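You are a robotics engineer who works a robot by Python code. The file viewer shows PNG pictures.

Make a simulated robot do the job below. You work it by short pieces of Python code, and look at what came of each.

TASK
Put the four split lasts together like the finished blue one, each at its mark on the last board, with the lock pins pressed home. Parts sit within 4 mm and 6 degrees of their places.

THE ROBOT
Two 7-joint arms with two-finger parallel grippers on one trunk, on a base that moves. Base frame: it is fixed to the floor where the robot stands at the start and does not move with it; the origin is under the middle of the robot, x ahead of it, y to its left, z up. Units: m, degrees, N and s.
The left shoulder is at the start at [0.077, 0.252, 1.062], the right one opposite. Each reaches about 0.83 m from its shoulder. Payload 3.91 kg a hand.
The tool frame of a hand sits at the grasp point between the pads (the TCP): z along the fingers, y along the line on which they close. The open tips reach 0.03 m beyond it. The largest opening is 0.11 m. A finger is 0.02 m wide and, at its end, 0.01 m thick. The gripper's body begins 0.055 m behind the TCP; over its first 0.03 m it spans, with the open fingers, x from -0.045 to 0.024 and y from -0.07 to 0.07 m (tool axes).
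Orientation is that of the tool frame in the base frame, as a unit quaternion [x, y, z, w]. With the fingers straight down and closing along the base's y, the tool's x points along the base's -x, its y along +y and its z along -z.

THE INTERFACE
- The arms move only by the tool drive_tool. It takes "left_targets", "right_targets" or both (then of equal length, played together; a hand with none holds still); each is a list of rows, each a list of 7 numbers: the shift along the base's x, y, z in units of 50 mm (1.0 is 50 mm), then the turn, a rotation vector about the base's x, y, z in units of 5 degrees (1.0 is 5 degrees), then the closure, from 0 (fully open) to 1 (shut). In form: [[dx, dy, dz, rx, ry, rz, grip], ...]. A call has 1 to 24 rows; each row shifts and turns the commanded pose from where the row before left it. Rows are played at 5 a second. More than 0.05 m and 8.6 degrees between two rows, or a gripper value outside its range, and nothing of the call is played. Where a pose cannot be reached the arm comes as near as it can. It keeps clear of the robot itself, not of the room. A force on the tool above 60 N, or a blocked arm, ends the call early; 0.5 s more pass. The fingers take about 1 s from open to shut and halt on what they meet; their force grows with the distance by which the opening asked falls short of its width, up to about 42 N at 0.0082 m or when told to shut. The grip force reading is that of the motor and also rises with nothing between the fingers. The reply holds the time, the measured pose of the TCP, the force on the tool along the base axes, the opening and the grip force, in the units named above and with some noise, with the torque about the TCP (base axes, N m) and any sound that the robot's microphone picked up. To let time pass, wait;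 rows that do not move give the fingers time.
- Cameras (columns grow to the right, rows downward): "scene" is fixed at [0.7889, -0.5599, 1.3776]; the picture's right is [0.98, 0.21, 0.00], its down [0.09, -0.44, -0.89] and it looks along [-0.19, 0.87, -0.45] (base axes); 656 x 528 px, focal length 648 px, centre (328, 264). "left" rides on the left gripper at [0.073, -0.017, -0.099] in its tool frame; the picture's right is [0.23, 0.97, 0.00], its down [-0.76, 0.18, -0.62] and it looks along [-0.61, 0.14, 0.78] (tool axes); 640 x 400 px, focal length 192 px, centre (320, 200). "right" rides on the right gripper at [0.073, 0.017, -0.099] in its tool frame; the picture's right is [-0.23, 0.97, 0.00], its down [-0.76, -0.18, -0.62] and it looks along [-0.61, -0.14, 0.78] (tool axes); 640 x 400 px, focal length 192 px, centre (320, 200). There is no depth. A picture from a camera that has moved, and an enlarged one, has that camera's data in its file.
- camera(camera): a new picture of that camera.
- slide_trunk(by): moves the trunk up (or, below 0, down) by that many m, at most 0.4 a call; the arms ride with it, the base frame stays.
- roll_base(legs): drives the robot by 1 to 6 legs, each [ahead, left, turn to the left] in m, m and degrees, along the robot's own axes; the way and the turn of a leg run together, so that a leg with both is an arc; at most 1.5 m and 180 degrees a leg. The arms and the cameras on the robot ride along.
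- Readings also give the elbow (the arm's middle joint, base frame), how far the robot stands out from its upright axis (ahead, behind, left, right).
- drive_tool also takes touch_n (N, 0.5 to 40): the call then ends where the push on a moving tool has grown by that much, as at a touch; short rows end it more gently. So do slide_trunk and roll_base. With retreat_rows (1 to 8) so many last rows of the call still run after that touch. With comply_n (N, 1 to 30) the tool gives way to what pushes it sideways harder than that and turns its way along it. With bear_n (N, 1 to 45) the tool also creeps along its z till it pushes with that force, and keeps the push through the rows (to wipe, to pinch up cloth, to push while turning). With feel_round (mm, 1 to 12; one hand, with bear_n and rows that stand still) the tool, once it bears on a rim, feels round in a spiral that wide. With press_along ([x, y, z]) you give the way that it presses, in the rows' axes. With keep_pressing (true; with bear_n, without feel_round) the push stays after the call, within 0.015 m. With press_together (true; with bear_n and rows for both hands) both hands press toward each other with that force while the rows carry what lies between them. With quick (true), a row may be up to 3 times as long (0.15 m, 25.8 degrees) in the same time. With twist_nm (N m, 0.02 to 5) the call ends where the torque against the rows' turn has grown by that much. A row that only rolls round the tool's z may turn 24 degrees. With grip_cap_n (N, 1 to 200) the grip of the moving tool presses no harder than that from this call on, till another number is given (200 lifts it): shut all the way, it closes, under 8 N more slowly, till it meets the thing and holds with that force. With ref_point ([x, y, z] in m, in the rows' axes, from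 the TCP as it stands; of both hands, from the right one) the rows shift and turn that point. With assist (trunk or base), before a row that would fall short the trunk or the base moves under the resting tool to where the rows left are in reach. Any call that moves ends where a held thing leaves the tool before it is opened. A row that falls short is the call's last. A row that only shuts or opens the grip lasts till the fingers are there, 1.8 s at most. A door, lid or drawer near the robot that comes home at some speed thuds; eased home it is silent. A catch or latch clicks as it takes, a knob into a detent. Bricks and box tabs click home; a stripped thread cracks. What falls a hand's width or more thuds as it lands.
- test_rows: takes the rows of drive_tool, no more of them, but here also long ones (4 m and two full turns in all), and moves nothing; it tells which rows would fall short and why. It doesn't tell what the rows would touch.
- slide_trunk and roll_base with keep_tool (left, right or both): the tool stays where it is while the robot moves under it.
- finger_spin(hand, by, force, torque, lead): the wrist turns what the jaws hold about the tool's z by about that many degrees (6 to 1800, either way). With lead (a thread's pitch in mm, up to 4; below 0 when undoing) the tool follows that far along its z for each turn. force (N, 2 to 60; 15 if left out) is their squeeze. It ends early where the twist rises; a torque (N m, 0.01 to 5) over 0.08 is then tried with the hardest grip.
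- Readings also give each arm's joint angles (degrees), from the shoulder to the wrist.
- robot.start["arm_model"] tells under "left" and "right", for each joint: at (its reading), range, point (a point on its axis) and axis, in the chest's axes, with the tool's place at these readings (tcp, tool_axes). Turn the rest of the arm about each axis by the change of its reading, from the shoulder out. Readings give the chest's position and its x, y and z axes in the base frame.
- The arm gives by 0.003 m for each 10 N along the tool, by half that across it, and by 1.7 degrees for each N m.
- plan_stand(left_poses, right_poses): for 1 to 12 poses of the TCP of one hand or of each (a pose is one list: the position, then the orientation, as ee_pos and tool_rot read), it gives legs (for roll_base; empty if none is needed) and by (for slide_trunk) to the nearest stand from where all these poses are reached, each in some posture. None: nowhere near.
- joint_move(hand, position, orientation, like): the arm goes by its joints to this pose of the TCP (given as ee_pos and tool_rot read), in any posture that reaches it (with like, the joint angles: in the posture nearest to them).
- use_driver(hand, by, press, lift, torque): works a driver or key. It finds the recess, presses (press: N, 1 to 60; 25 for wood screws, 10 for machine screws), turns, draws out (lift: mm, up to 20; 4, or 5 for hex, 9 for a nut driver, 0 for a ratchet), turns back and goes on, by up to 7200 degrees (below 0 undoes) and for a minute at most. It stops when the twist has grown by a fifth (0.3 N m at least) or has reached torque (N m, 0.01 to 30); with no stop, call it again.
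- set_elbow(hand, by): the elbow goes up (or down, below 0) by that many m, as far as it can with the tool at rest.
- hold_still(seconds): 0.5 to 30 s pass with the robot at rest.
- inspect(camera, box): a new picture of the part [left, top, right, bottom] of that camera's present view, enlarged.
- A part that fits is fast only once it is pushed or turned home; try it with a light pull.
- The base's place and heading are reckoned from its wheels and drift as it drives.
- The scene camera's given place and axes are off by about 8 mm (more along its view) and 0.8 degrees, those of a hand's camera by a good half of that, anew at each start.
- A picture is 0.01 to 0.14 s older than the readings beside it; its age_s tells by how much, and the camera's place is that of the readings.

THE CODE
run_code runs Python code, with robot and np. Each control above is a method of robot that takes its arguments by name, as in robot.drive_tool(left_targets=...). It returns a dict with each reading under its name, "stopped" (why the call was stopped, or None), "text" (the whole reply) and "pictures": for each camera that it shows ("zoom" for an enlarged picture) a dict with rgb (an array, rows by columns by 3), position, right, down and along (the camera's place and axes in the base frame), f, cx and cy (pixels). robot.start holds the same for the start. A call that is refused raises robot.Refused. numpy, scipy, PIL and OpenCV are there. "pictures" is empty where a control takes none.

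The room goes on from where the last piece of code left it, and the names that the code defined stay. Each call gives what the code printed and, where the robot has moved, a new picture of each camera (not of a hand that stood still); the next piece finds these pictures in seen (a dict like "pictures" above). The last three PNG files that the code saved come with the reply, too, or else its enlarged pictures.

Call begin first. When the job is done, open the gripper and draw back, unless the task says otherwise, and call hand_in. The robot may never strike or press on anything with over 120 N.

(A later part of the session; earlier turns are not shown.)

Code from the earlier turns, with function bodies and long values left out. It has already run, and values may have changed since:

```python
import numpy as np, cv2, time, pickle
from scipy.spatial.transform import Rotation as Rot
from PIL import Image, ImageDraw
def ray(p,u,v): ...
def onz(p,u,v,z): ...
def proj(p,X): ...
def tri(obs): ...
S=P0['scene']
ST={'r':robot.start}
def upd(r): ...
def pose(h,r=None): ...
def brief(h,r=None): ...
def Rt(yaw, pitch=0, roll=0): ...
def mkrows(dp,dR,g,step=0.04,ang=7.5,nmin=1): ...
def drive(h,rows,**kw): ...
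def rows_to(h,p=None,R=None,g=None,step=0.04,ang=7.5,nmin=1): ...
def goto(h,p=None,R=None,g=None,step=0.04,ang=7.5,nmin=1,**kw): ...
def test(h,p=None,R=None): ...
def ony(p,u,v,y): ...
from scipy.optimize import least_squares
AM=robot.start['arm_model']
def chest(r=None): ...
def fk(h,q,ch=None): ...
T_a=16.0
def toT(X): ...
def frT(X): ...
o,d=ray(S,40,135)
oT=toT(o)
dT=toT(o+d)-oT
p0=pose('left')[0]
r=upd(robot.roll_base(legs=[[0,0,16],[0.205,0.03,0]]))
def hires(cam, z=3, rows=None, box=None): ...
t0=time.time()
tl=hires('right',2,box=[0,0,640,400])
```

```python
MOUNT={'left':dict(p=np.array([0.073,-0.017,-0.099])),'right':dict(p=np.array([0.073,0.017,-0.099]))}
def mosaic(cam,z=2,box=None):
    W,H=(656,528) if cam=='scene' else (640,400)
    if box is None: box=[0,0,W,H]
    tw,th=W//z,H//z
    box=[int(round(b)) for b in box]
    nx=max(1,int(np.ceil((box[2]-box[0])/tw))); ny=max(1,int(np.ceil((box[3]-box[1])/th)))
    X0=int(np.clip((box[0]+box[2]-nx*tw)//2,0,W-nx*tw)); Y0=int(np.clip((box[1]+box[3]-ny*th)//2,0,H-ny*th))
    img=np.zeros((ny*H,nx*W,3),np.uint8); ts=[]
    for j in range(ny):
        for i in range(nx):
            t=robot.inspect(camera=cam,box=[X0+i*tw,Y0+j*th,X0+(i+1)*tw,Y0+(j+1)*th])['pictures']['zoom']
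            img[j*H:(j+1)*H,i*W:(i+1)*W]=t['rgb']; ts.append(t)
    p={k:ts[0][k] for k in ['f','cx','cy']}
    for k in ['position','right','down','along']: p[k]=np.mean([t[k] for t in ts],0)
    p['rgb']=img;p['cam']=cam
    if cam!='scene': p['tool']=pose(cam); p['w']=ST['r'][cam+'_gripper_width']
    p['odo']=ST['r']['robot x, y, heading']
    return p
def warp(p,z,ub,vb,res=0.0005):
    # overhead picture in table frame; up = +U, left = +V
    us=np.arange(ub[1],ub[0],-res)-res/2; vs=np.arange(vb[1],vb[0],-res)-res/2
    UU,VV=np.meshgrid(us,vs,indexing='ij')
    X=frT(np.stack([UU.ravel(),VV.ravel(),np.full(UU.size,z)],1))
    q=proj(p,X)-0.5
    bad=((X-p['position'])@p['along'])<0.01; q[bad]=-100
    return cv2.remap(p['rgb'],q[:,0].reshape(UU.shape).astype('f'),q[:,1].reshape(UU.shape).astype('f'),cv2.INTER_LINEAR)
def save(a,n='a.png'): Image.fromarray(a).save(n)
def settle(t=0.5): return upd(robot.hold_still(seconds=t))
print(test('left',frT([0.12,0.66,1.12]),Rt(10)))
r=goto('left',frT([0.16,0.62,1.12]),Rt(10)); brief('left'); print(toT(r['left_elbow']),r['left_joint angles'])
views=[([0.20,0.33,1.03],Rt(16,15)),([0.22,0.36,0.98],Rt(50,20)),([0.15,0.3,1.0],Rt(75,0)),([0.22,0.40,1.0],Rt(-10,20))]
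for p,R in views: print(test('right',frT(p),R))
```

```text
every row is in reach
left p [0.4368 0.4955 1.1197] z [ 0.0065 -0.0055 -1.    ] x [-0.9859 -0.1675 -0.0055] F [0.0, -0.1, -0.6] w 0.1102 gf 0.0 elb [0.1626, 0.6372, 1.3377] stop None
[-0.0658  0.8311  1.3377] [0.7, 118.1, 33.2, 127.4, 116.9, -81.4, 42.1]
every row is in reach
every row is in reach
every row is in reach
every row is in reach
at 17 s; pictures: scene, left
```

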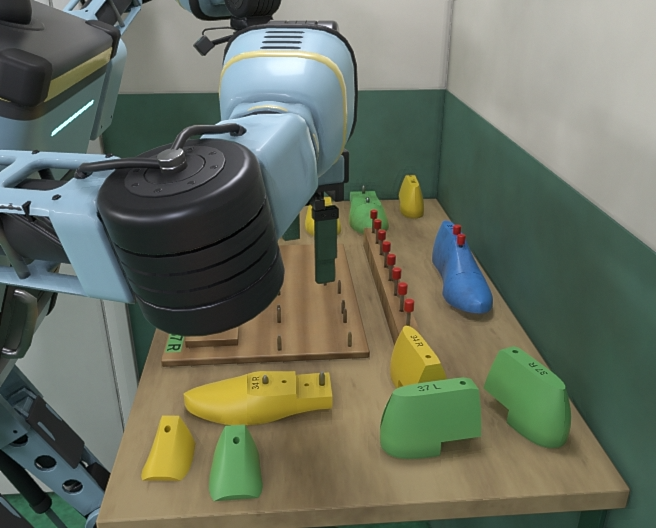

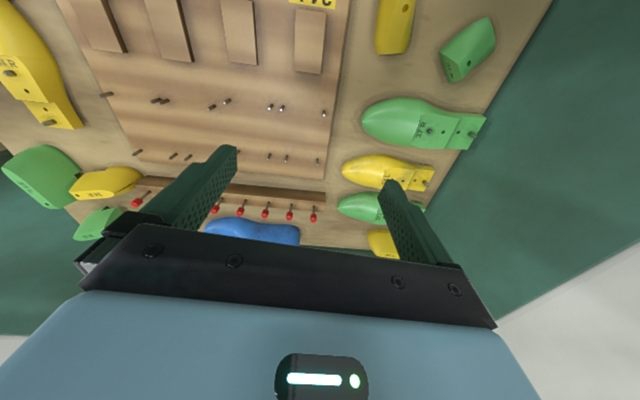

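```python
print(ST['r']['stands out'], ST['r']['text'][-300:])
pl=seen['left']
r=goto('left',frT([0.2,0.546,1.12]),Rt(26)); brief('left'); print(toT(r['left_elbow']),r['left_joint angles'],r['stands out'])
print(toT(onz(pl,550,0,0.84)),toT(onz(pl,430,210,0.84)))
def ik_family(h,p,R,ch=None,n=24,seed=0):
    rng=np.random.default_rng(seed); rg=np.array(AM[h]['range']); out=[]
    Rm=R.as_matrix()
    def res(q):
        a,B,_=fk(h,q,ch); return np.r_[(a-p)*10,Rot.from_matrix(B@Rm.T).as_rotvec()]
    for i in range(n):
        q0=rng.uniform(rg[:,0]*0.8+rg[:,1]*0.2,rg[:,0]*0.2+rg[:,1]*0.8)
        s=least_squares(res,q0,bounds=(rg[:,0]+2,rg[:,1]-2),max_nfev=60,x_scale=30)
        if s.cost<1e-5: out.append((s.x,toT(fk(h,s.x,ch)[2][3])))
    return out
for p,yaw in [([0.28,0.80,0.87],-74),([0.28,0.80,0.87],106),([0.17,0.58,0.88],16),([0.07,0.70,0.86],16)]:
    f=ik_family('left',frT(p),Rt(yaw)); print(p,yaw)
    for q,e in sorted(f,key=lambda a:a[1][2])[::3]: print('  ',q.round(0),e)
```

```text
[0.466, 0.28, 0.618, 0.48] bout the tool's z of: [220.0, -150.0]
trunk travel left (down, up): [-0.446, 0.069]
robot x, y, heading: [0.1833, 0.0856, 15.8]
stands out: [0.466, 0.28, 0.618, 0.48]
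chest position: [0.2154, 0.0933, 1.1939]
chest axes: [[0.8953, 0.2586, -0.3627], [-0.2776, 0.9607, -0.0003], [0.3484, 0.101, 0.9319]]
left p [0.4973 0.4387 1.1194] z [-0.0092  0.004  -0.9999] x [-0.8978 -0.4404  0.0064] F [-0.6, 0.4, -0.2] w 0.1102 gf 0.1 elb [0.2458, 0.5875, 1.3948] stop None
[0.0005 0.7604 1.3948] [-8.6, 136.6, 38.6, 120.4, 124.5, -71.2, 61.6] [0.466, 0.28, 0.546, 0.48]
[-0.0028  0.9146  0.84  ] [0.3816 0.9348 0.84  ]
[0.28, 0.8, 0.87] -74
   [  46.   41.   -0.   85. -141.  111.   86.] [-0.013   0.7627  0.9703]
   [ 52.  58. -25.  85.  62. -97. -81.] [-0.0272  0.8202  1.0379]
   [ 59.  63. -39.  85.  69. -90. -78.] [-0.0266  0.8346  1.0689]
   [ 66.  66. -50.  85.  74. -86. -77.] [-0.0243  0.8416  1.0906]
   [ 86.  70. -78.  85. -98.  77. 105.] [-0.0166  0.8485  1.1305]
   [-47. 118.  34.  85. -74.  56. 103.] [0.0223 0.8313 1.227 ]
[0.28, 0.8, 0.87] 106
   [  46.   38.    3.   85. -145.  113.  -96.] [-0.0089  0.7517  0.9624]
   [  46.   38.    3.   85.   36. -113.   84.] [-0.0096  0.7537  0.9637]
   [  49.   53.  -17.   85.   56. -101.   96.] [-0.0255  0.8072  1.0172]
   [  58.   63.  -38.   85. -112.   91.  -79.] [-0.0267  0.8337  1.0665]
   [ 61.  64. -42.  85.  70. -89. 102.] [-0.026   0.837   1.0756]
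   [  71.   68.  -57.   85. -104.   84.  -76.] [-0.0226  0.8442  1.1014]
   [ 110.   69. -111.   85.   92.  -68.  105.] [-0.003   0.8473  1.1736]
[0.17, 0.58, 0.88] 16
   [  40.   46.  -26.  127.   55. -113.   47.] [-0.0448  0.7762  0.967 ]
   [  41.   47.  -28.  127.   56. -112.   48.] [-0.0432  0.7808  0.9727]
   [  43.   49.  -30.  127. -123.  109. -130.] [-0.0402  0.7888  0.9834]
   [  65.   62.  -60.  127. -113.   92. -121.] [-0.0132  0.8285  1.0684]
   [  88.   65.  -86.  127. -108.   82. -117.] [0.0059 0.8361 1.1224]
[0.07, 0.7, 0.86] 16
   [  -1.   42.   19.  135.   50. -112.   19.] [-0.2131  0.7752  0.9527]
   [ -9.  58.  16. 135.  58. -97.  30.] [-0.2076  0.8329  1.0265]
   [ 102.   94. -112.  135.   67.  -68.   45.] [-0.1475  0.8798  1.1748]
   [ 25.  97. -39. 135.  68. -61.  48.] [-0.1253  0.8786  1.2088]
   [   4.  103.  -22.  135. -111.   54. -128.] [-0.1023  0.8729  1.239 ]
   [-24. 145. -20. 135.  40. -13. 101.] [0.0598 0.7476 1.3547]
at 19 s; pictures: scene, left
```

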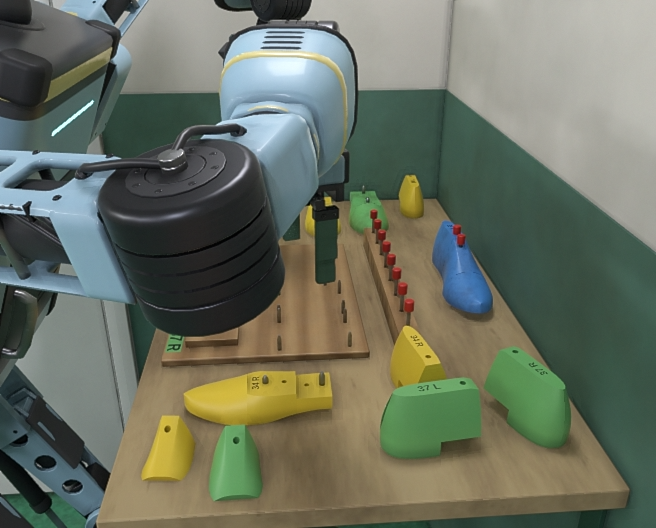

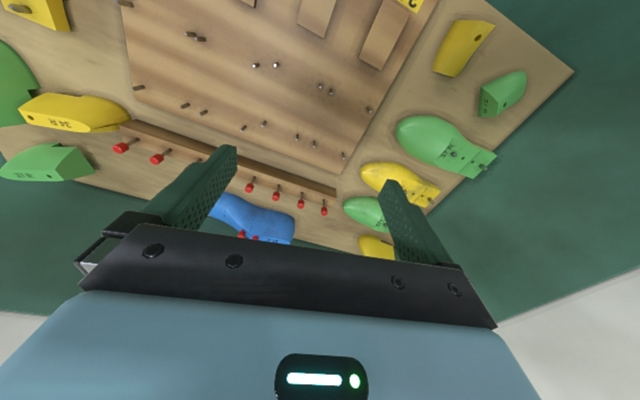

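```python
VR=[]
views=[([0.20,0.30,1.03],Rt(16,15)),([0.20,0.33,0.98],Rt(50,20)),([0.15,0.28,1.0],Rt(85,0)),([0.22,0.33,1.0],Rt(-20,20))]
for p,R in views:
    r=goto('right',frT(p),R); settle(); brief('right'); VR.append(mosaic('right',2))
save(np.vstack([np.hstack([warp(v,0.853,[-0.02,0.42],[0.18,0.72],0.001) for v in VR[i:i+2]]) for i in (0,2)]))
```

```text
right p [0.5638 0.1987 1.03  ] z [-0.2481 -0.0727 -0.966 ] x [-0.9292 -0.2641  0.2585] F [0.1, 0.5, -0.1] w 0.1103 gf 0.0 elb [0.6313, -0.0975, 1.1752] stop None
right p [0.5569 0.2273 0.9814] z [-0.2202 -0.2595 -0.9403] x [-0.6027 -0.7218  0.3403] F [0.4, 0.6, -0.2] w 0.1103 gf 0.0 elb [0.6154, -0.0297, 1.1663] stop None
right p [0.5233 0.1667 0.9996] z [-0.0013  0.0015 -1.    ] x [-0.0918 -0.9958 -0.0013] F [-0.4, 0.2, 0.6] w 0.1103 gf 0.1 elb [0.6342, -0.1224, 1.1775] stop None
right p [0.5742 0.2348 0.9992] z [-0.3257  0.1147 -0.9385] x [-0.883   0.3178  0.3453] F [0.0, 0.2, -0.1] w 0.1103 gf 0.1 elb [0.632, -0.0947, 1.158] stop None
at 28 s; pictures: scene, right, a.png
```

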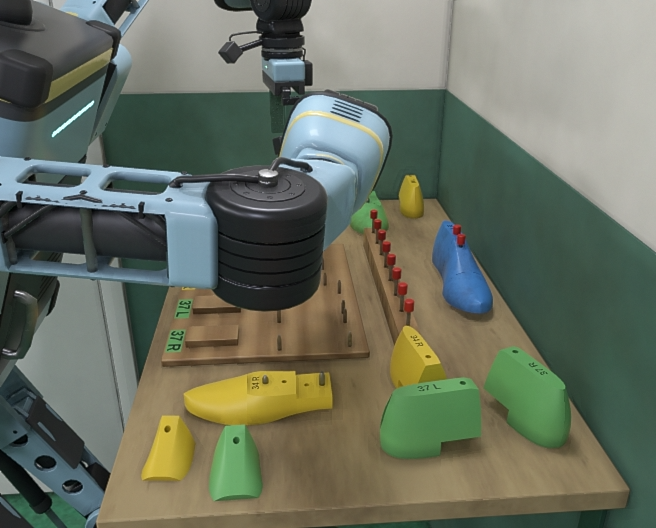

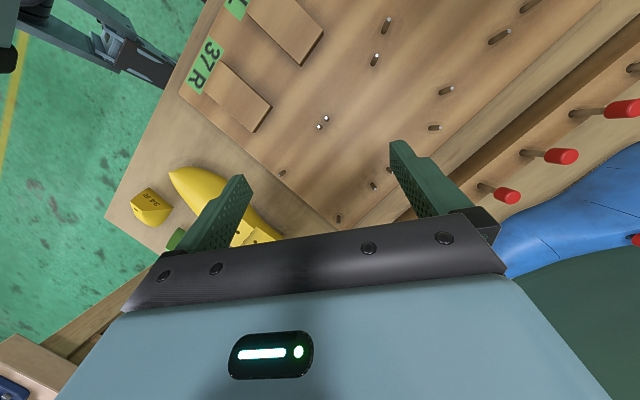

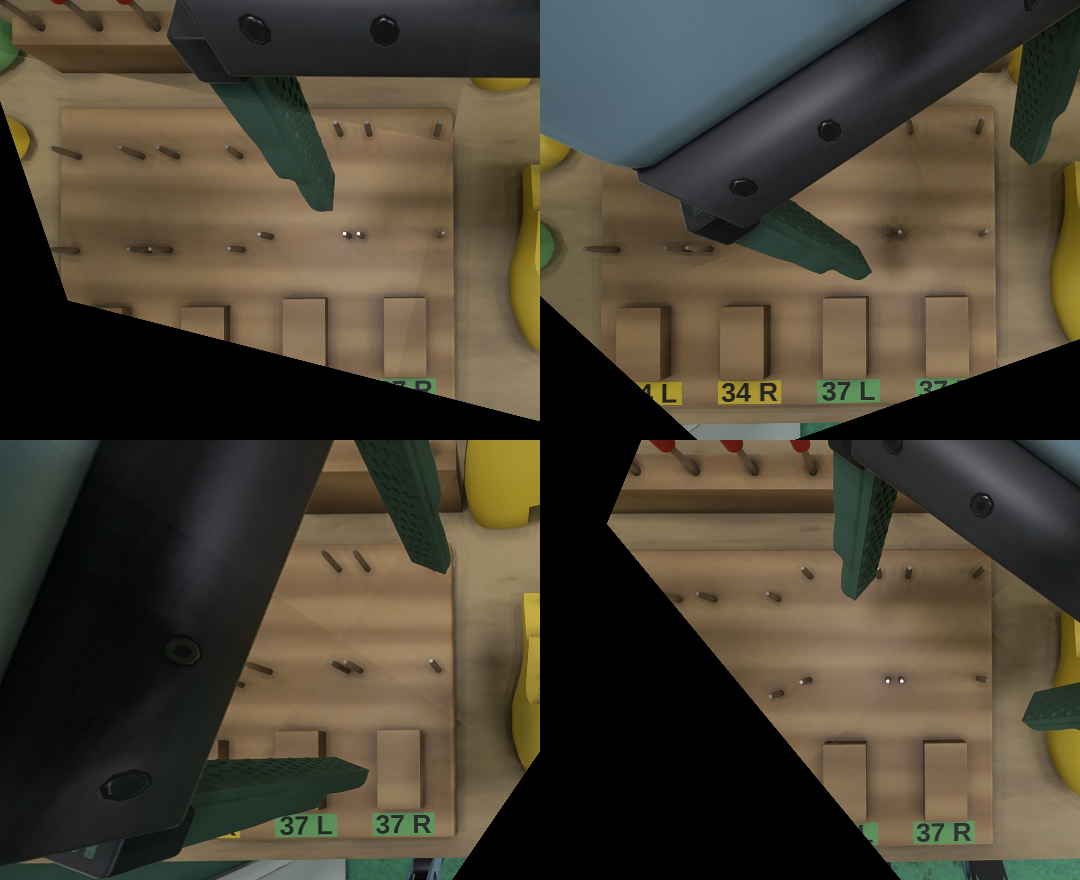

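```python
views=[([0.14,0.36,0.98],Rt(10,15)),([0.12,0.36,0.94],Rt(40,10)),([0.10,0.34,1.02],Rt(70,15)),([0.10,0.33,0.96],Rt(110,10)),([0.13,0.28,1.05],Rt(45,0,15)),([0.15,0.33,0.95],Rt(-15,10))]
for p,R in views:
    t=test('right',frT(p),R)
    if not t.startswith('every'): print(p,t); continue
    r=goto('right',frT(p),R); settle(); brief('right'); VR.append(mosaic('right',2))
ims=[warp(v,0.853,[-0.02,0.34],[0.22,0.68],0.001) for v in VR[4:]]
while len(ims)<6: ims.append(ims[0]*0)
save(np.vstack([np.hstack(ims[i:i+3]) for i in (0,3)]))
```

```text
right p [0.4913 0.2413 0.9787] z [-0.2591 -0.0402 -0.965 ] x [-0.9507 -0.1654  0.2621] F [0.0, 0.5, -0.4] w 0.1103 gf 0.1 elb [0.6197, -0.048, 1.1549] stop None
right p [0.47   0.2354 0.9414] z [-0.1289 -0.1173 -0.9847] x [-0.7515 -0.6364  0.1742] F [0.5, 0.2, -1.3] w 0.1103 gf 0.0 elb [0.6131, -0.0288, 1.1491] stop None
right p [0.4589 0.2104 1.0202] z [-0.0899 -0.2418 -0.9662] x [-0.3322 -0.9073  0.2579] F [0.2, 0.1, 0.2] w 0.1103 gf 0.1 elb [0.613, -0.0213, 1.1996] stop None
right p [0.4598 0.2015 0.9598] z [ 0.0545 -0.162  -0.9853] x [ 0.339  -0.9252  0.1708] F [-0.2, 0.0, -0.3] w 0.1103 gf 0.1 elb [0.6146, -0.0268, 1.1747] stop None
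right p [0.5021 0.1617 1.0502] z [-0.1855  0.1829 -0.9655] x [-0.7057 -0.7085  0.0014] F [0.1, 0.1, 0.2] w 0.1103 gf 0.0 elb [0.6372, -0.1632, 1.1825] stop None
right p [0.5085 0.2143 0.949 ] z [-0.1681  0.0366 -0.9851] x [-0.9503  0.2596  0.1718] F [-0.8, -0.1, 0.5] w 0.1103 gf 0.1 elb [0.6303, -0.0887, 1.1446] stop None
at 42 s; pictures: scene, right, a.png
```

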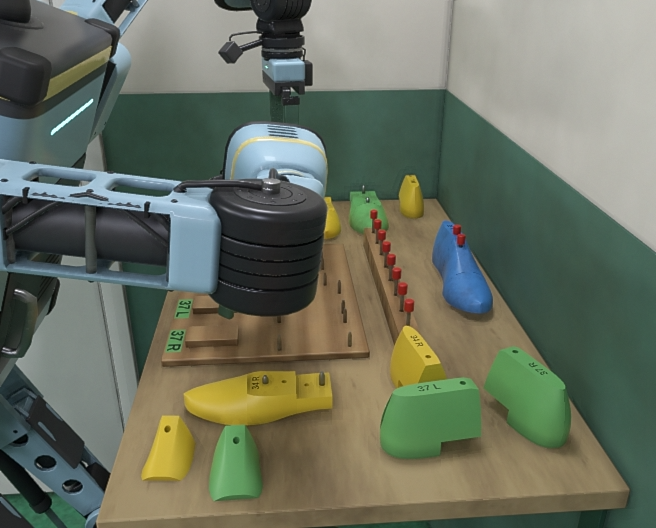

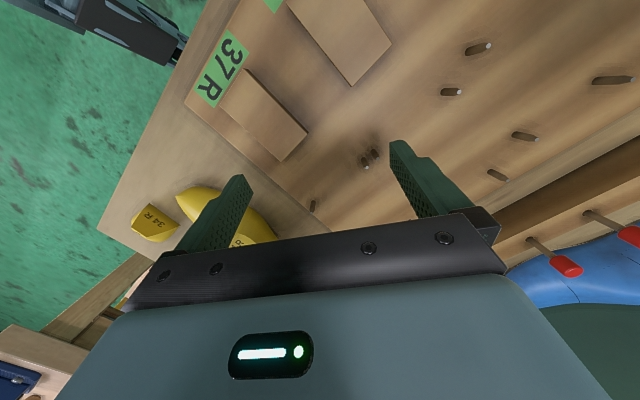

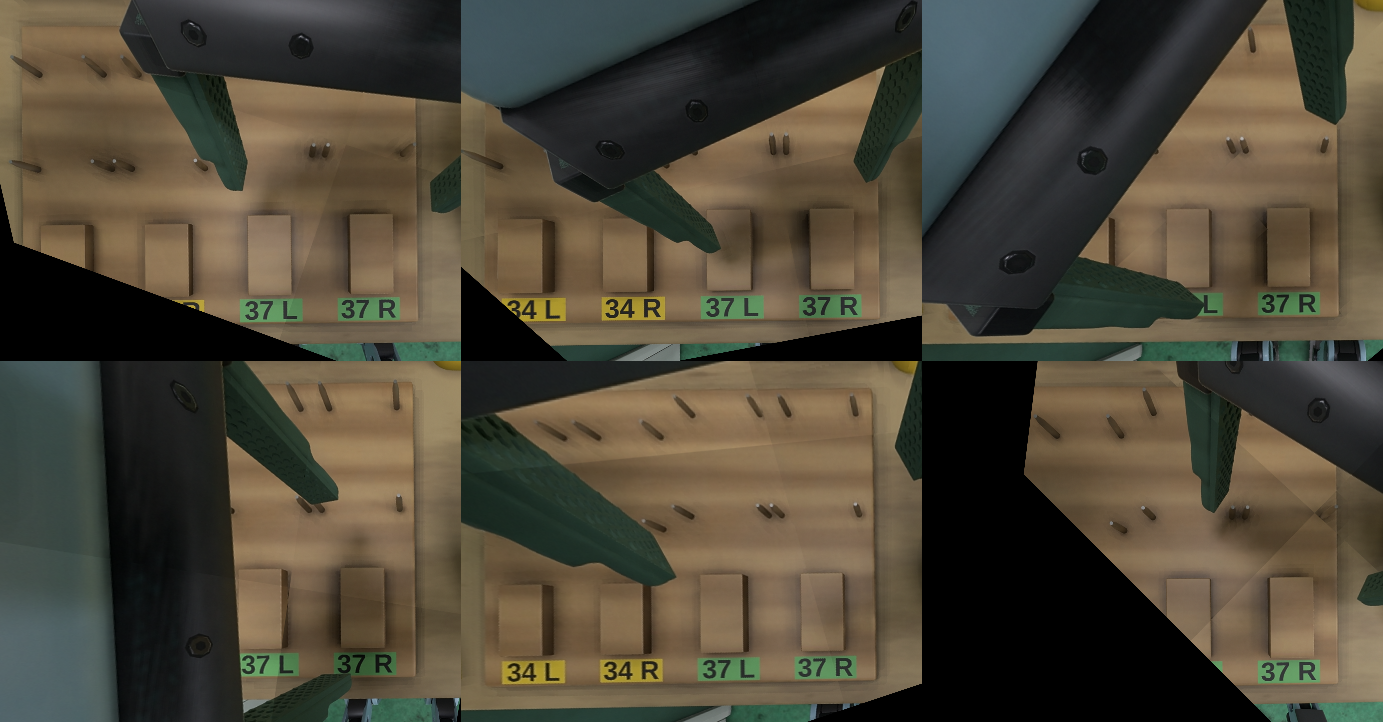

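```python
CAL={'left':np.zeros(6),'right':np.zeros(6)}   # dp (camera axes), drot (camera axes)
def cal(p,c=None):
    if p.get('cam','scene')=='scene': return p
    c=CAL[p['cam']] if c is None else c
    M=np.stack([p['right'],p['down'],p['along']],1)
    u,_,vt=np.linalg.svd(M);M=u@vt
    M2=M@Rot.from_rotvec(c[3:]).as_matrix()
    q=dict(p);q['position']=p['position']+M@c[:3];q['right'],q['down'],q['along']=M2.T;q['cam']='scene';q['src']=p['cam']
    return q
def gray(a): return cv2.cvtColor(a,cv2.COLOR_RGB2GRAY).astype('f')
def subpix(m):
    j,i=np.unravel_index(np.argmax(m),m.shape);s=m[j,i];di=dj=0
    if 0<i<m.shape[1]-1: di=0.5*(m[j,i-1]-m[j,i+1])/(m[j,i-1]-2*s+m[j,i+1]-1e-12)
    if 0<j<m.shape[0]-1: dj=0.5*(m[j-1,i]-m[j+1,i])/(m[j-1,i]-2*s+m[j+1,i]-1e-12)
    return j+dj,i+di,s
def patch(p,c,hu,hv,res): return warp(p,c[2],[c[0]-hu,c[0]+hu-1e-9],[c[1]-hv,c[1]+hv-1e-9],res)
def match(tpl,p,c,hu,hv,sr,res):
    w=patch(p,c,hu+sr,hv+sr,res)
    m=cv2.matchTemplate(gray(w),gray(tpl),cv2.TM_CCOEFF_NORMED)
    j,i,s=subpix(m)
    X=np.array([c[0]+sr-j*res,c[1]+sr-i*res,c[2]])
    return X,s,proj(p,frT(X))[0]
ref=VR[8]; zb=0.853
feats=[]
for v0 in [0.68-0.072,0.68-0.171,0.68-0.267,0.68-0.364]:
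    for dv in (0.012,-0.014): feats.append(np.array([0.34-0.309+0.002,v0+dv,zb]))
def calib(V,h,ref,feats,sr=0.012,thr=0.8,hu=0.012,hv=0.014):
    obs=[];res=0.00025
    for k,c in enumerate(feats):
        tpl=patch(cal(ref),c,hu,hv,res)
        for n,v in enumerate(V):
            X,s,uv=match(tpl,cal(v),c,hu,hv,sr,res)
            if s>thr: obs.append((n,k,uv,s))
    return obs
obs=calib(VR,'right',ref,feats); print(len(obs),[ (sum(o[0]==n for o in obs)) for n in range(len(VR))])
def ba(V,h,obs,feats,zs=None):
    def res(x):
        c=x[:6];P=x[7:].reshape(-1,2);cs=[cal(v,c) for v in V];r=[]
        for n,k,uv,s in obs:
            X=frT([P[k,0],P[k,1],x[6]]); d=np.linalg.norm(X-cs[n]['position'])
            r+=list((proj(cs[n],X)[0]-uv)/cs[n]['f']*d*1000)
        return np.r_[r,c[:3]/0.005*0.3,c[3:]/0.01*0.3]
    x0=np.r_[CAL[h],zb,np.array(feats)[:,:2].ravel()]
    s=least_squares(res,x0,loss='soft_l1',f_scale=0.5,x_scale=0.001)
    r=s.fun[:-6].reshape(-1,2)
    cov=np.linalg.pinv(s.jac.T@s.jac)*np.mean(r**2)
    print('cal mm',s.x[:3]*1000,'deg',np.degrees(s.x[3:6]),'z',s.x[6],'rms',np.sqrt(np.mean(r**2)),'sd',np.sqrt(np.diag(cov))[:7]*1000)
    for n in range(len(V)): 
        m=[i for i,o in enumerate(obs) if o[0]==n]
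        if m: print(n,len(m),r[m].mean(0),r[m].std(0))
    return s.x
x=ba(VR,'right',obs,feats)
```

```text
38 [0, 5, 4, 2, 4, 7, 2, 4, 8, 2]
cal mm [ 5.3261 -0.5492  3.0097] deg [-0.4105 -0.2916 -1.0068] z 0.860173305093292 rms 0.49681134756540773 sd [0.5734 0.3916 0.8219 1.1174 1.9061 2.1045 0.5109]
1 5 [-0.5601 -0.0801] [0.5443 0.222 ]
2 4 [ 1.371  -0.0514] [0.1139 0.1118]
3 2 [-0.1339  0.0521] [0.0294 0.0574]
4 4 [ 0.3511 -0.134 ] [0.343  0.1683]
5 7 [0.0672 0.0937] [0.6377 0.1082]
6 2 [-0.1647 -0.8078] [0.0388 0.0492]
7 4 [-0.5215  0.3839] [0.1434 0.0315]
8 8 [ 0.0124 -0.0013] [0.0869 0.0985]
9 2 [0.3927 0.0011] [0.0171 0.0048]
at 42 s; pictures: none, as the robot has not moved
```

```python
CAL['right']=x[:6].copy(); zb=x[6]
feats=[np.r_[a,zb] for a in x[7:].reshape(-1,2)]
obs=calib(VR,'right',ref,feats,sr=0.005,thr=0.85)
x=ba(VR,'right',obs,feats); CAL['right']=x[:6].copy(); zb=x[6]
ims=[warp(cal(VR[n]),zb,[-0.01,0.33],[0.24,0.68],0.0006) for n in (8,5)]
save(np.hstack(ims))
```

```text
cal mm [ 5.3594 -0.5709  2.9346] deg [-0.4224 -0.2982 -1.002 ] z 0.8601663951579885 rms 0.49363633135999596 sd [0.571  0.3884 0.8187 1.1122 1.8933 2.0809 0.5071]
1 5 [-0.5356 -0.0832] [0.5157 0.212 ]
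2 4 [ 1.3256 -0.0483] [0.1187 0.1055]
3 2 [-0.1467  0.0454] [0.021  0.0574]
4 4 [ 0.367  -0.1262] [0.3518 0.1691]
5 7 [0.0851 0.089 ] [0.6588 0.1199]
6 2 [-0.1401 -0.8322] [0.0285 0.0375]
7 4 [-0.5622  0.386 ] [0.1594 0.0552]
8 8 [ 0.0106 -0.0006] [0.0965 0.0848]
9 2 [0.3909 0.0188] [0.0364 0.0211]
at 42 s; pictures: a.png
```

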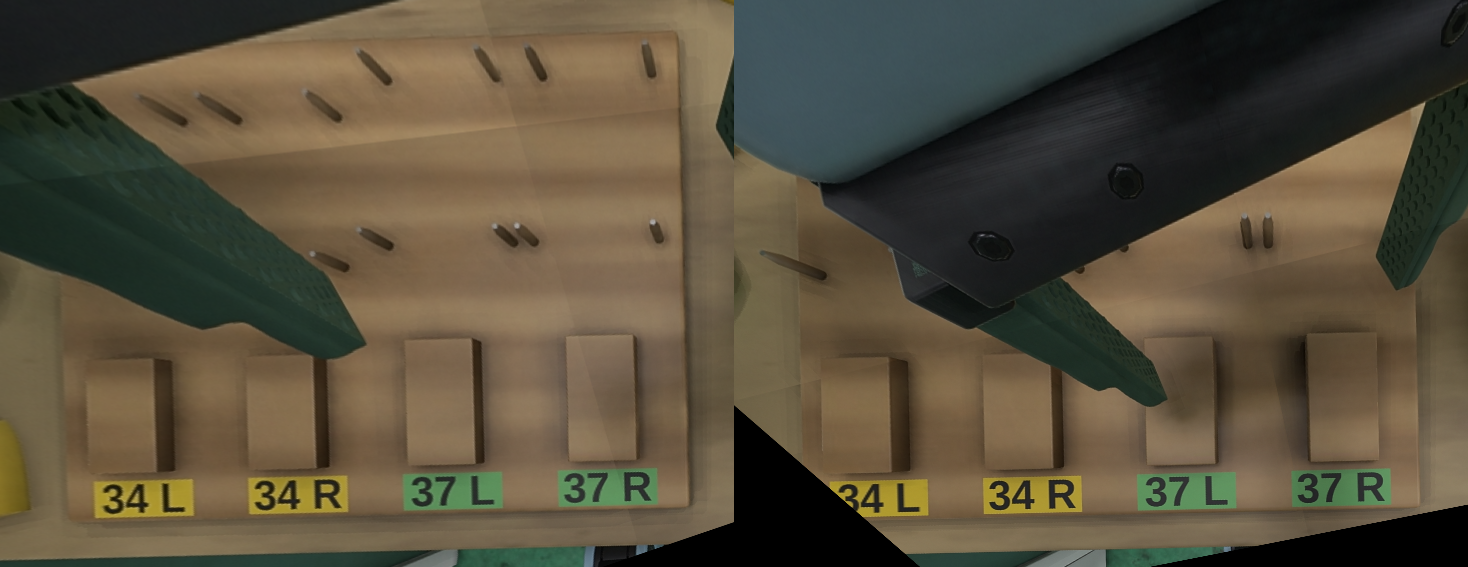

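```python
ps=[];qs=[];cp=[];ca=[]
for i in range(6):
    r=settle(); ps.append(r['right_ee_pos']); qs.append(r['right_tool_rot'])
    t=robot.camera(camera='right')['pictures']['right']; cp.append(t['position']); ca.append(t['along'])
print(np.array(ps),np.array(qs),np.array(cp),np.array(ca),sep='\n')
print(robot.camera(camera='right')['text'])
save(VR[8]['rgb'][:540])
```

```text
[[0.5086 0.2143 0.9491]
 [0.5086 0.2143 0.9491]
 [0.5086 0.2143 0.9491]
 [0.5086 0.2143 0.9491]
 [0.5086 0.2143 0.9491]
 [0.5086 0.2143 0.9491]]
[[ 0.131  0.988  0.008 -0.086]
 [ 0.133  0.987  0.007 -0.086]
 [ 0.133  0.987  0.007 -0.086]
 [ 0.133  0.987  0.007 -0.086]
 [ 0.131  0.988  0.007 -0.087]
 [ 0.131  0.988  0.007 -0.087]]
[[0.4601 0.2472 1.0594]
 [0.4602 0.2472 1.0594]
 [0.4602 0.2472 1.0594]
 [0.4602 0.2472 1.0594]
 [0.4601 0.2472 1.0594]
 [0.4601 0.2472 1.0594]]
[[ 0.4082 -0.2658 -0.8734]
 [ 0.4082 -0.2658 -0.8734]
 [ 0.4082 -0.2658 -0.8734]
 [ 0.4082 -0.2658 -0.8734]
 [ 0.4082 -0.2658 -0.8734]
 [ 0.4082 -0.2658 -0.8734]]
taken
at 45 s; pictures: scene, a.png
```

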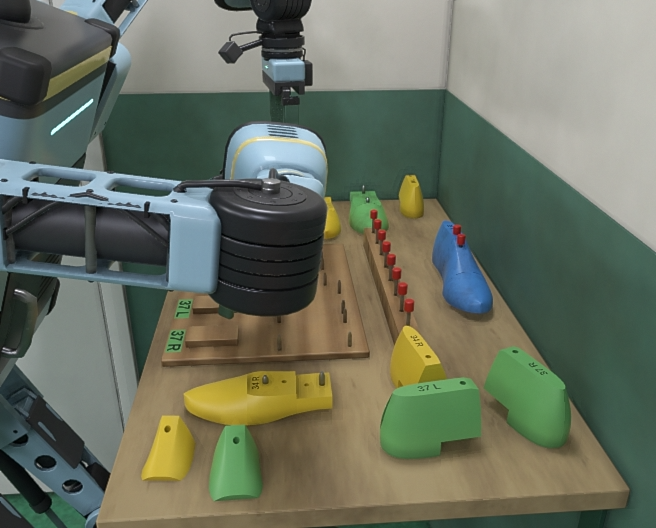

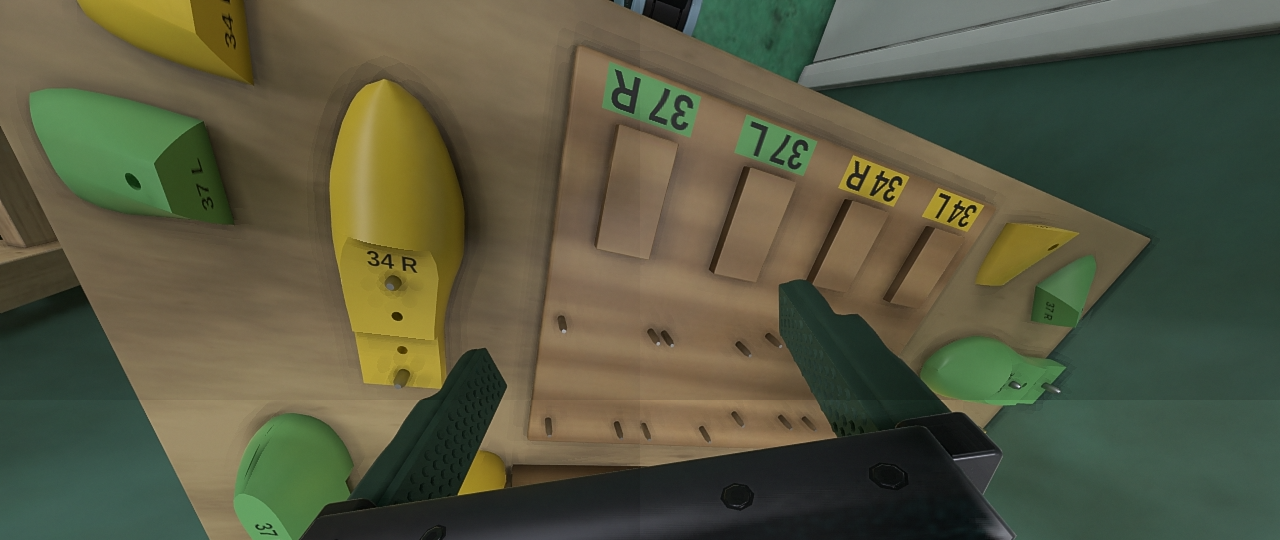

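```python
pegs0=np.array([[.187,.285],[.186,.360],[.286,.289],[.284,.355],[.185,.373],[.184,.447],[.284,.383],[.283,.448],[.171,.474],[.170,.545],[.26,.478],[.258,.538],[.169,.558],[.168,.63],[.257,.571],[.256,.631]])
# height of tips from view 8
p=cal(VR[8]); 
def Tw(x,y): return frT([0.33-y*0.0006,0.68-x*0.0006,zb])
o=p['position']; a=Tw(360,51); b=Tw(386,79); print('tip h',(o[2]-zb)*(1-np.linalg.norm((b-o)[:2])/np.linalg.norm((a-o)[:2])))
ims=[warp(cal(VR[n]),zb+0.021,[0.15,0.31],[0.26,0.66],0.0005) for n in (8,0,4,3)]
save(np.vstack([np.hstack(ims[:2]),np.hstack(ims[2:])]))
```

```text
tip h 0.02070303770012575
at 45 s; pictures: a.png
```

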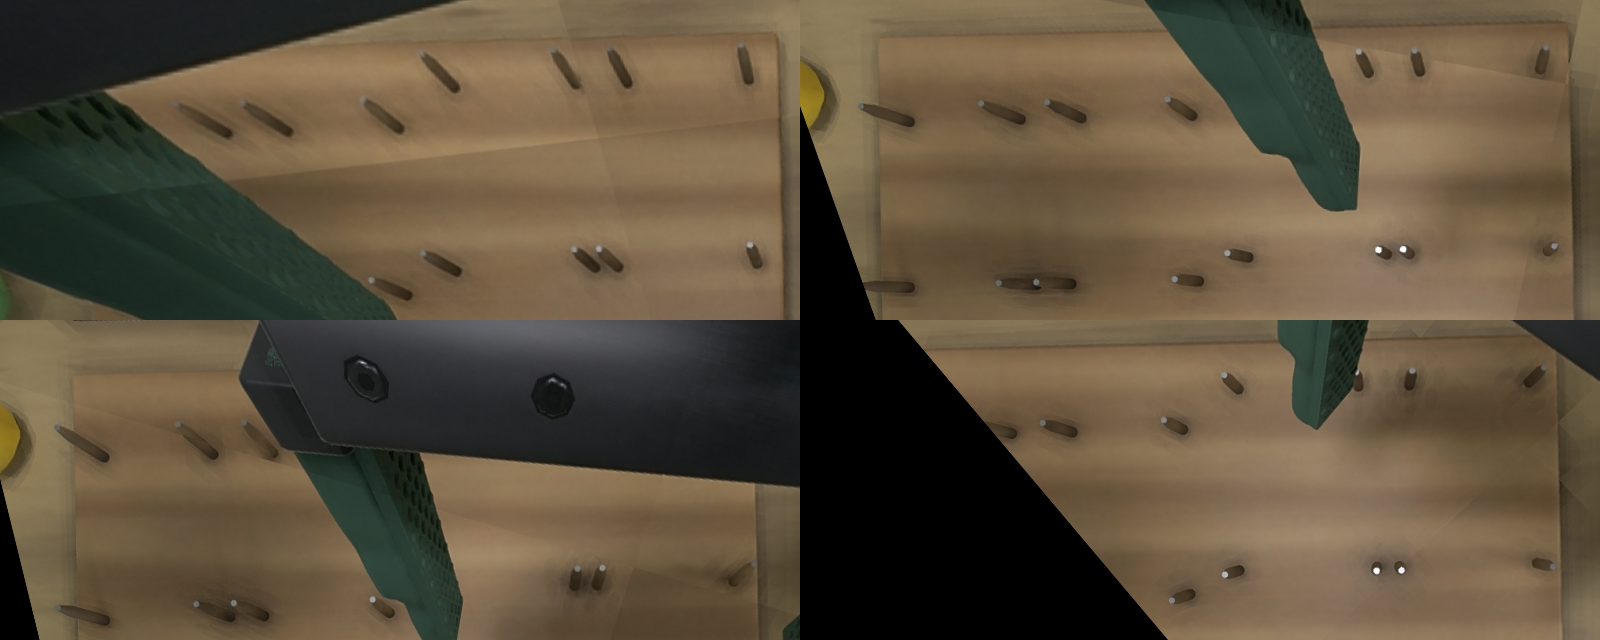

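```python
tipx=[(753,246),(602,249),(743,48),(613,50),(577,250),(424,253),(558,51),(424,54),(373,280),(235,283),(366,100),(245,103),(198,284),(60,287),(181,104),(59,107)]
pegs=np.array([[0.31-y*0.0005,0.66-x*0.0005,zb+0.021] for x,y in tipx])
def tipfind(p,c,sr=0.004,res=0.0002):
    w=patch(p,c,sr+0.003,sr+0.003,res).astype('f')
    if (w.sum(2)==0).any(): return None
    f=w[...,2]-0.55*w[...,0]
    g=cv2.GaussianBlur(f,(0,0),0.0009/res)-cv2.GaussianBlur(f,(0,0),0.0025/res)
    k=int(0.003/res); m=g[k:-k,k:-k]; j,i,s=subpix(m)
    if np.median(w[...,0]-w[...,2])<25 or np.mean(w[...,1]>w[...,0])>0.1: return None
    X=np.array([c[0]+sr-(j+0.5)*res,c[1]+sr-(i+0.5)*res,c[2]])
    return X,s,proj(p,frT(X))[0]
def pegobs(V,pegs,k0=0,sr=0.004,thr=5):
    o=[]
    for n,v in enumerate(V):
        for k,c in enumerate(pegs):
            t=tipfind(cal(v),c,sr)
            if t and t[1]>thr: o.append((n,k0+k,t[2],t[1]))
    return o
ob2=pegobs(VR,pegs,8); print(len(ob2),np.round([o[3] for o in ob2]))
def ba2(V,h,obs,pts,grp,extra=False,show=True,fix=False):
    pts=np.array(pts);ng=max(grp)+1
    on=np.array([o[0] for o in obs]);ok=np.array([o[1] for o in obs]);ouv=np.array([o[2] for o in obs])
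    def unpack(x): return np.c_[x[8+ng:].reshape(-1,2),x[8:8+ng][grp]]
    def res(x):
        c=x[:6];P=frT(unpack(x));r=np.zeros((len(obs),2))
        for n,v in enumerate(V):
            m=on==n
            if not m.any(): continue
            q=cal(v,c);X=P[ok[m]];d=np.linalg.norm(X-q['position'],axis=1)
            a=(proj(q,X)-[q['cx'],q['cy']])/q['f']; b=(ouv[m]-[q['cx'],q['cy']])/q['f']
            rr=(a**2).sum(1,keepdims=True); a=a*(1+x[6]+x[7]*rr)
            r[m]=(a-b)/np.sqrt(1+rr)*d[:,None]*1000
        return np.r_[r.ravel(),c[:3]/0.005*0.3,c[3:]/0.01*0.3,x[6:8]*(1 if extra else 1e5),(unpack(x)-pts).ravel()*(1e4 if fix else 1)]
    x0=np.r_[CAL[h],0,0,[pts[np.array(grp)==g,2].mean() for g in range(ng)],pts[:,:2].ravel()]
    s=least_squares(res,x0,loss='soft_l1',f_scale=0.4,x_scale=0.001)
    r=s.fun[:2*len(obs)].reshape(-1,2)
    print('cal mm',s.x[:3]*1000,'deg',np.degrees(s.x[3:6]),'f,k',s.x[6:8],'z',s.x[8:8+ng],'rms',np.sqrt(np.mean(r**2)),'med',np.median(abs(r)))
    if show:
      for n in range(len(V)):
        m=on==n
        if m.any(): print(n,m.sum(),r[m].mean(0),r[m].std(0))
    return s.x[:6],unpack(s.x)
grp=[0]*8+[1]*16
c,P=ba2(VR,'right',obs+ob2,list(feats)+list(pegs),grp,extra=True)
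c,P=ba2(VR,'right',obs+ob2,list(feats)+list(pegs),grp)
print(P)
```

```text
75 [32. 60. 18. 24. 59. 36. 29. 31. 27. 23. 22. 20. 22. 15. 28. 34. 18. 12. 24. 16. 12. 39. 27. 15. 20. 13. 22. 58. 16. 27. 59. 44. 31. 32. 29. 24. 17.
 29. 24. 29. 18. 23. 15. 20. 13. 24. 23.  7. 22. 34. 12. 28. 30. 15. 15. 15. 33. 30. 16. 11. 25. 17. 13. 13. 21. 13. 11.  8. 15. 25. 17. 32. 19. 30.
 20.]
cal mm [ 4.6272  0.5985 -0.4985] deg [-0.5506 -0.1796 -0.7545] f,k [-0.0059 -0.0017] z [0.8624 0.8853] rms 0.43715130646961037 med 0.18992301615165755
0 14 [ 0.5094 -0.2391] [0.2398 0.2363]
1 12 [-0.9982 -0.0285] [0.6463 0.1076]
2 9 [ 0.1128 -0.0496] [0.1722 0.1175]
3 12 [-0.1538  0.1762] [0.1554 0.1343]
4 13 [ 0.0569 -0.3502] [0.264  0.3736]
5 10 [0.1982 0.0712] [0.3157 0.3337]
6 6 [ 0.0547 -1.0859] [0.1145 0.1919]
7 8 [-0.0934  0.2697] [0.0777 0.1438]
8 20 [-0.1117  0.171 ] [0.2219 0.1856]
9 9 [0.0975 0.1952] [0.0436 0.1623]
cal mm [ 4.3328  0.7935 -1.6145] deg [-0.4763 -0.1099 -0.7481] f,k [-0.  0.] z [0.8623 0.885 ] rms 0.44228983145600803 med 0.19606784072437516
0 14 [ 0.6244 -0.2924] [0.2892 0.2279]
1 12 [-0.8897 -0.0163] [0.6097 0.1175]
2 9 [ 0.1426 -0.062 ] [0.1901 0.0896]
3 12 [-0.1894  0.1508] [0.2329 0.1584]
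4 13 [ 0.0418 -0.3308] [0.2869 0.3896]
5 10 [0.187  0.1548] [0.3289 0.2859]
6 6 [-0.0232 -1.0405] [0.1226 0.2789]
7 8 [-0.0963  0.2786] [0.0945 0.1352]
8 20 [-0.1125  0.1897] [0.2746 0.2211]
9 9 [0.0782 0.1759] [0.1061 0.2152]
[[0.0339 0.6097 0.8623]
 [0.0342 0.5854 0.8623]
 [0.0344 0.5148 0.8623]
 [0.0346 0.4897 0.8623]
 [0.0351 0.4215 0.8623]
 [0.0352 0.3962 0.8623]
 [0.0358 0.3274 0.8623]
 [0.0359 0.302  0.8623]
 [0.1868 0.2834 0.885 ]
 [0.1853 0.3593 0.885 ]
 [0.2865 0.2876 0.885 ]
 [0.2853 0.3537 0.885 ]
 [0.185  0.3718 0.885 ]
 [0.1833 0.448  0.885 ]
 [0.2846 0.3816 0.885 ]
 [0.2835 0.4484 0.885 ]
 [0.1702 0.4746 0.885 ]
 [0.1692 0.5444 0.885 ]
 [0.2608 0.4785 0.885 ]
 [0.26   0.5394 0.885 ]
 [0.1688 0.5634 0.885 ]
 [0.167  0.6337 0.885 ]
 [0.2594 0.5726 0.885 ]
 [0.2585 0.6337 0.885 ]]
at 45 s; pictures: none, as the robot has not moved
```

```python
CAL['right']=c.copy(); LM=P.copy(); zb=P[0,2]; feats=list(P[:8]); pegs=P[8:].copy()
_m=mosaic
def mosaic(cam,z=2,box=None):
    p=_m(cam,z,box)
    if cam!='scene': p['q']=ST['r'][cam+'_joint angles']
    return p
def tgo(h,p,yaw,pitch=0,roll=0,**kw):
    t=test(h,frT(p),Rt(T_a+yaw,pitch,roll))
    if not t.startswith('every'): print('NOT MOVED',p,t); return None
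    r=goto(h,frT(p),Rt(T_a+yaw,pitch,roll),**kw); tb(h); return r
def tb(h):
    r=ST['r'];p,R=pose(h);M=(Rot.from_euler('z',-T_a,degrees=True)*R).as_matrix()
    print(h,toT(p),'yaw %.1f'%np.degrees(np.arctan2(-M[0,1],M[1,1])),'z',M[:,2].round(3),'F',r[h+'_contact_force'],'w',r[h+'_gripper_width'],'gf',r[h+'_gripper_force'],'elb',toT(r[h+'_elbow']).round(2),r['stopped'] or '')
tgo('right',[0.25,0.30,1.05],0,0)
tgo('right',[0.37,0.30,1.04],12,0); settle()
B1=mosaic('right',2); save(B1['rgb'][:560])
```

```text
right [0.2499 0.3005 1.0506] yaw 0.1 z [ 0.005  0.003 -1.   ] F [-0.5, 0.5, -0.2] w 0.1103 gf 0.0 elb [ 0.19 -0.    1.21] 
right [0.3713 0.2999 1.0398] yaw 11.9 z [-0.008  0.    -1.   ] F [0.5, -0.6, -0.6] w 0.1103 gf 0.1 elb [0.18 0.06 1.21]
at 48 s; pictures: scene, right, a.png
```

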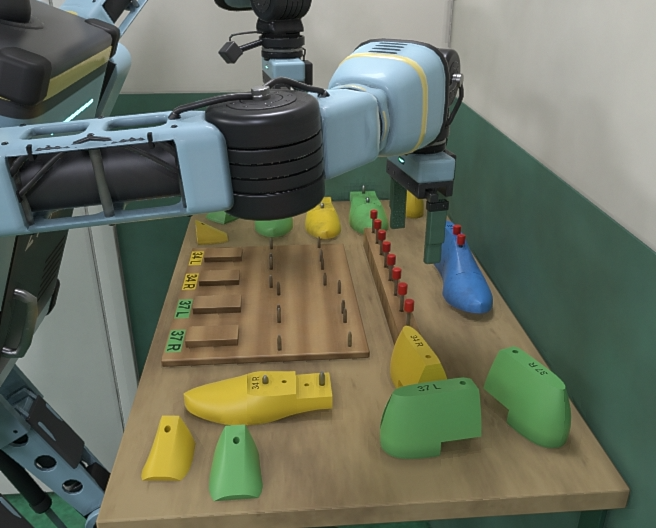

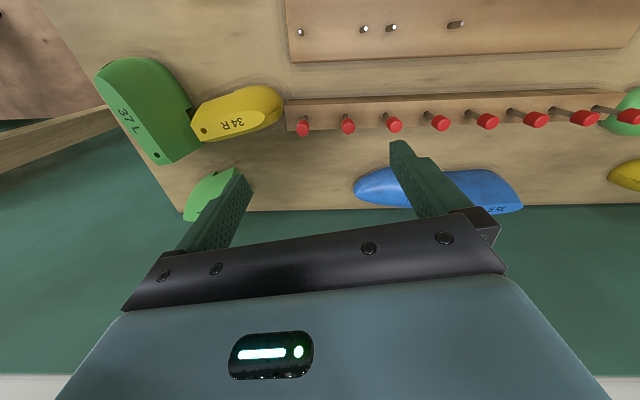

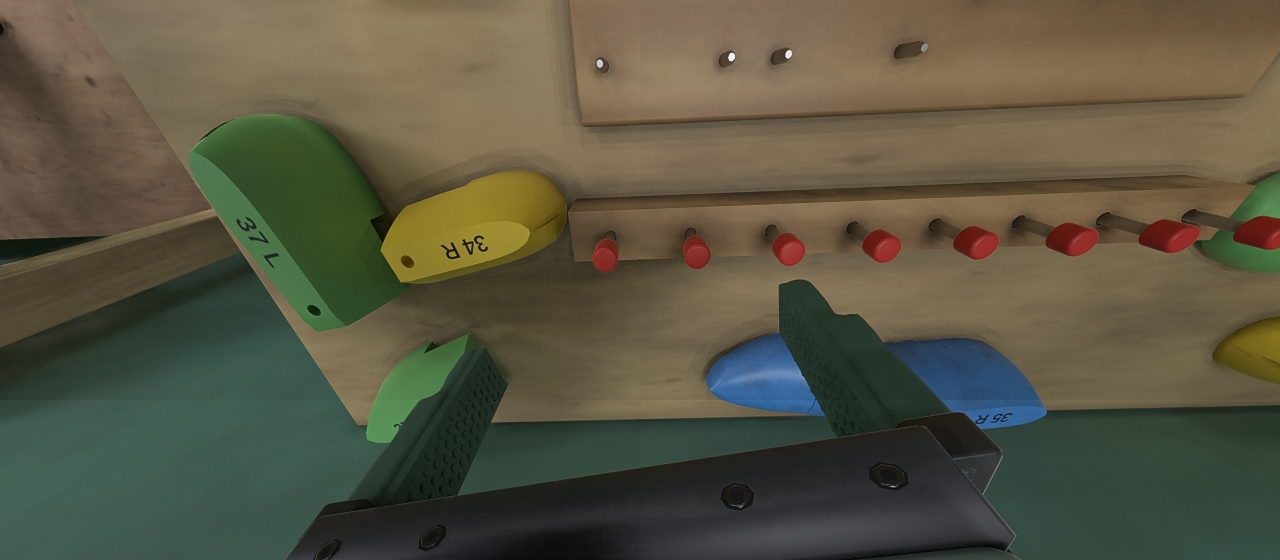

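```python
tgo('right',[0.38,0.39,1.04],25,-22); settle()
B2=mosaic('right',2); 
q=proj(cal(B2),frT([0.49,0.44,0.9]))[0]/2; print(q)
B2z=mosaic('right',4,box=[q[0]-150,q[1]-90,q[0]+150,q[1]+90]); save(B2z['rgb'][::-1,::-1])
```

```text
right [0.379  0.3888 1.0409] yaw 25.1 z [ 0.34   0.159 -0.927] F [-0.3, -0.2, 0.5] w 0.1103 gf 0.1 elb [0.18 0.08 1.21] 
[326.0442 154.7889]
at 50 s; pictures: scene, right, a.png
```

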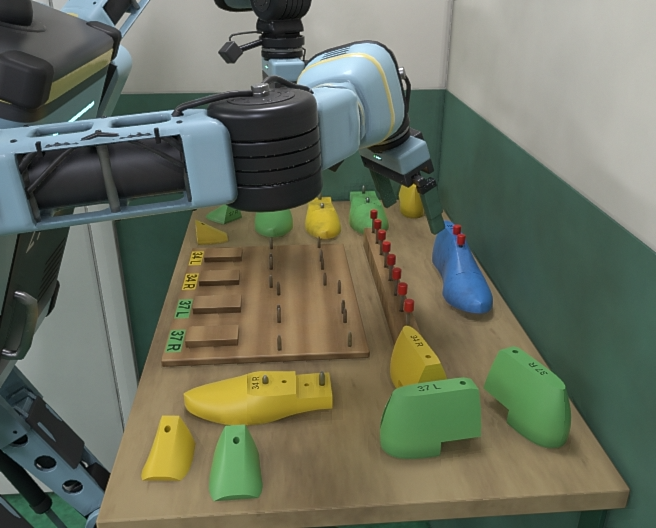

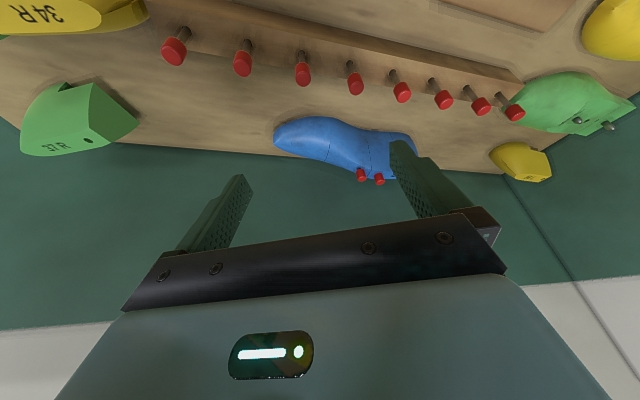

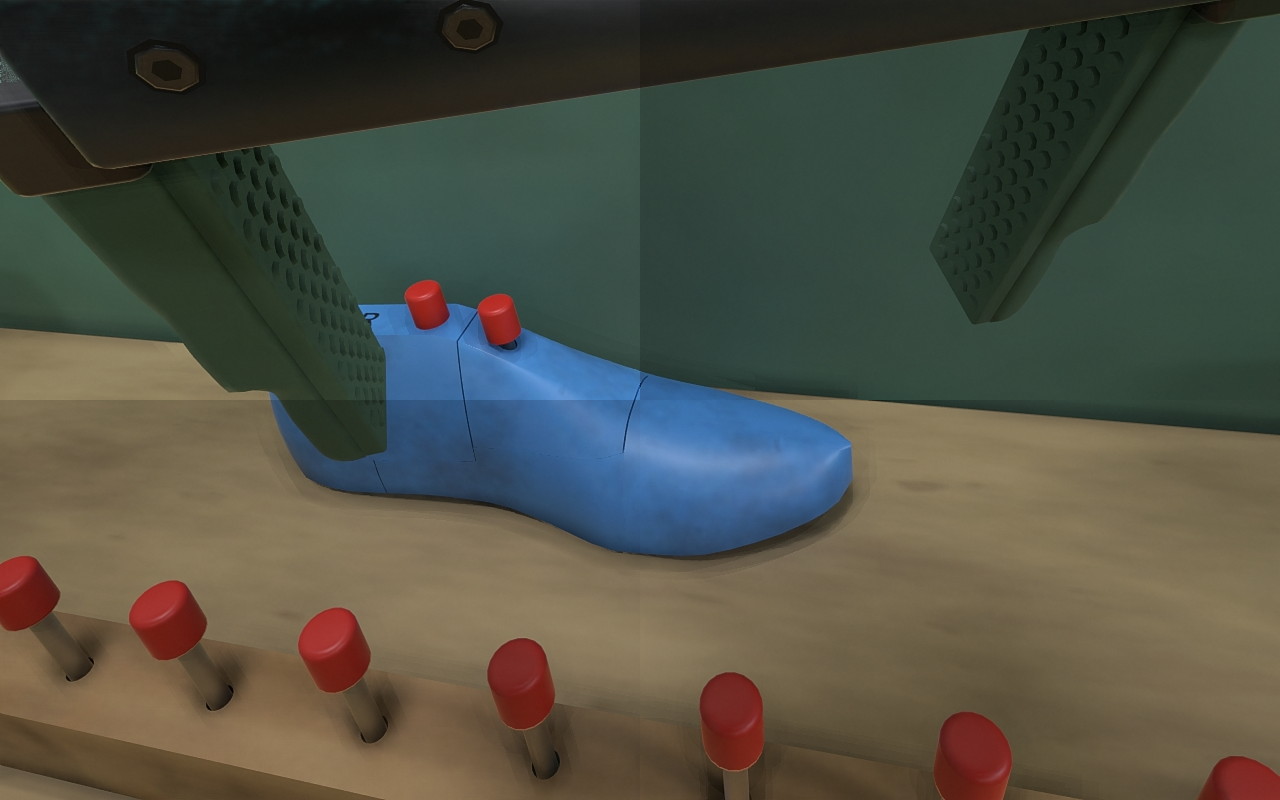

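```python
tgo('right',[0.38,0.41,1.0],42,-22); settle()
q=proj(cal(mosaic('right',1)),frT([0.49,0.46,0.9]))[0]; print(q)
B3z=mosaic('right',4,box=[q[0]-150,q[1]-90,q[0]+150,q[1]+90]); save(B3z['rgb'][::-1,::-1])
```

```text
right [0.3798 0.4101 0.9992] yaw 42.0 z [ 0.286  0.251 -0.925] F [0.2, -0.1, 0.0] w 0.1103 gf 0.2 elb [0.18 0.09 1.18] 
[304.2605 178.1028]
at 51 s; pictures: scene, right, a.png
```

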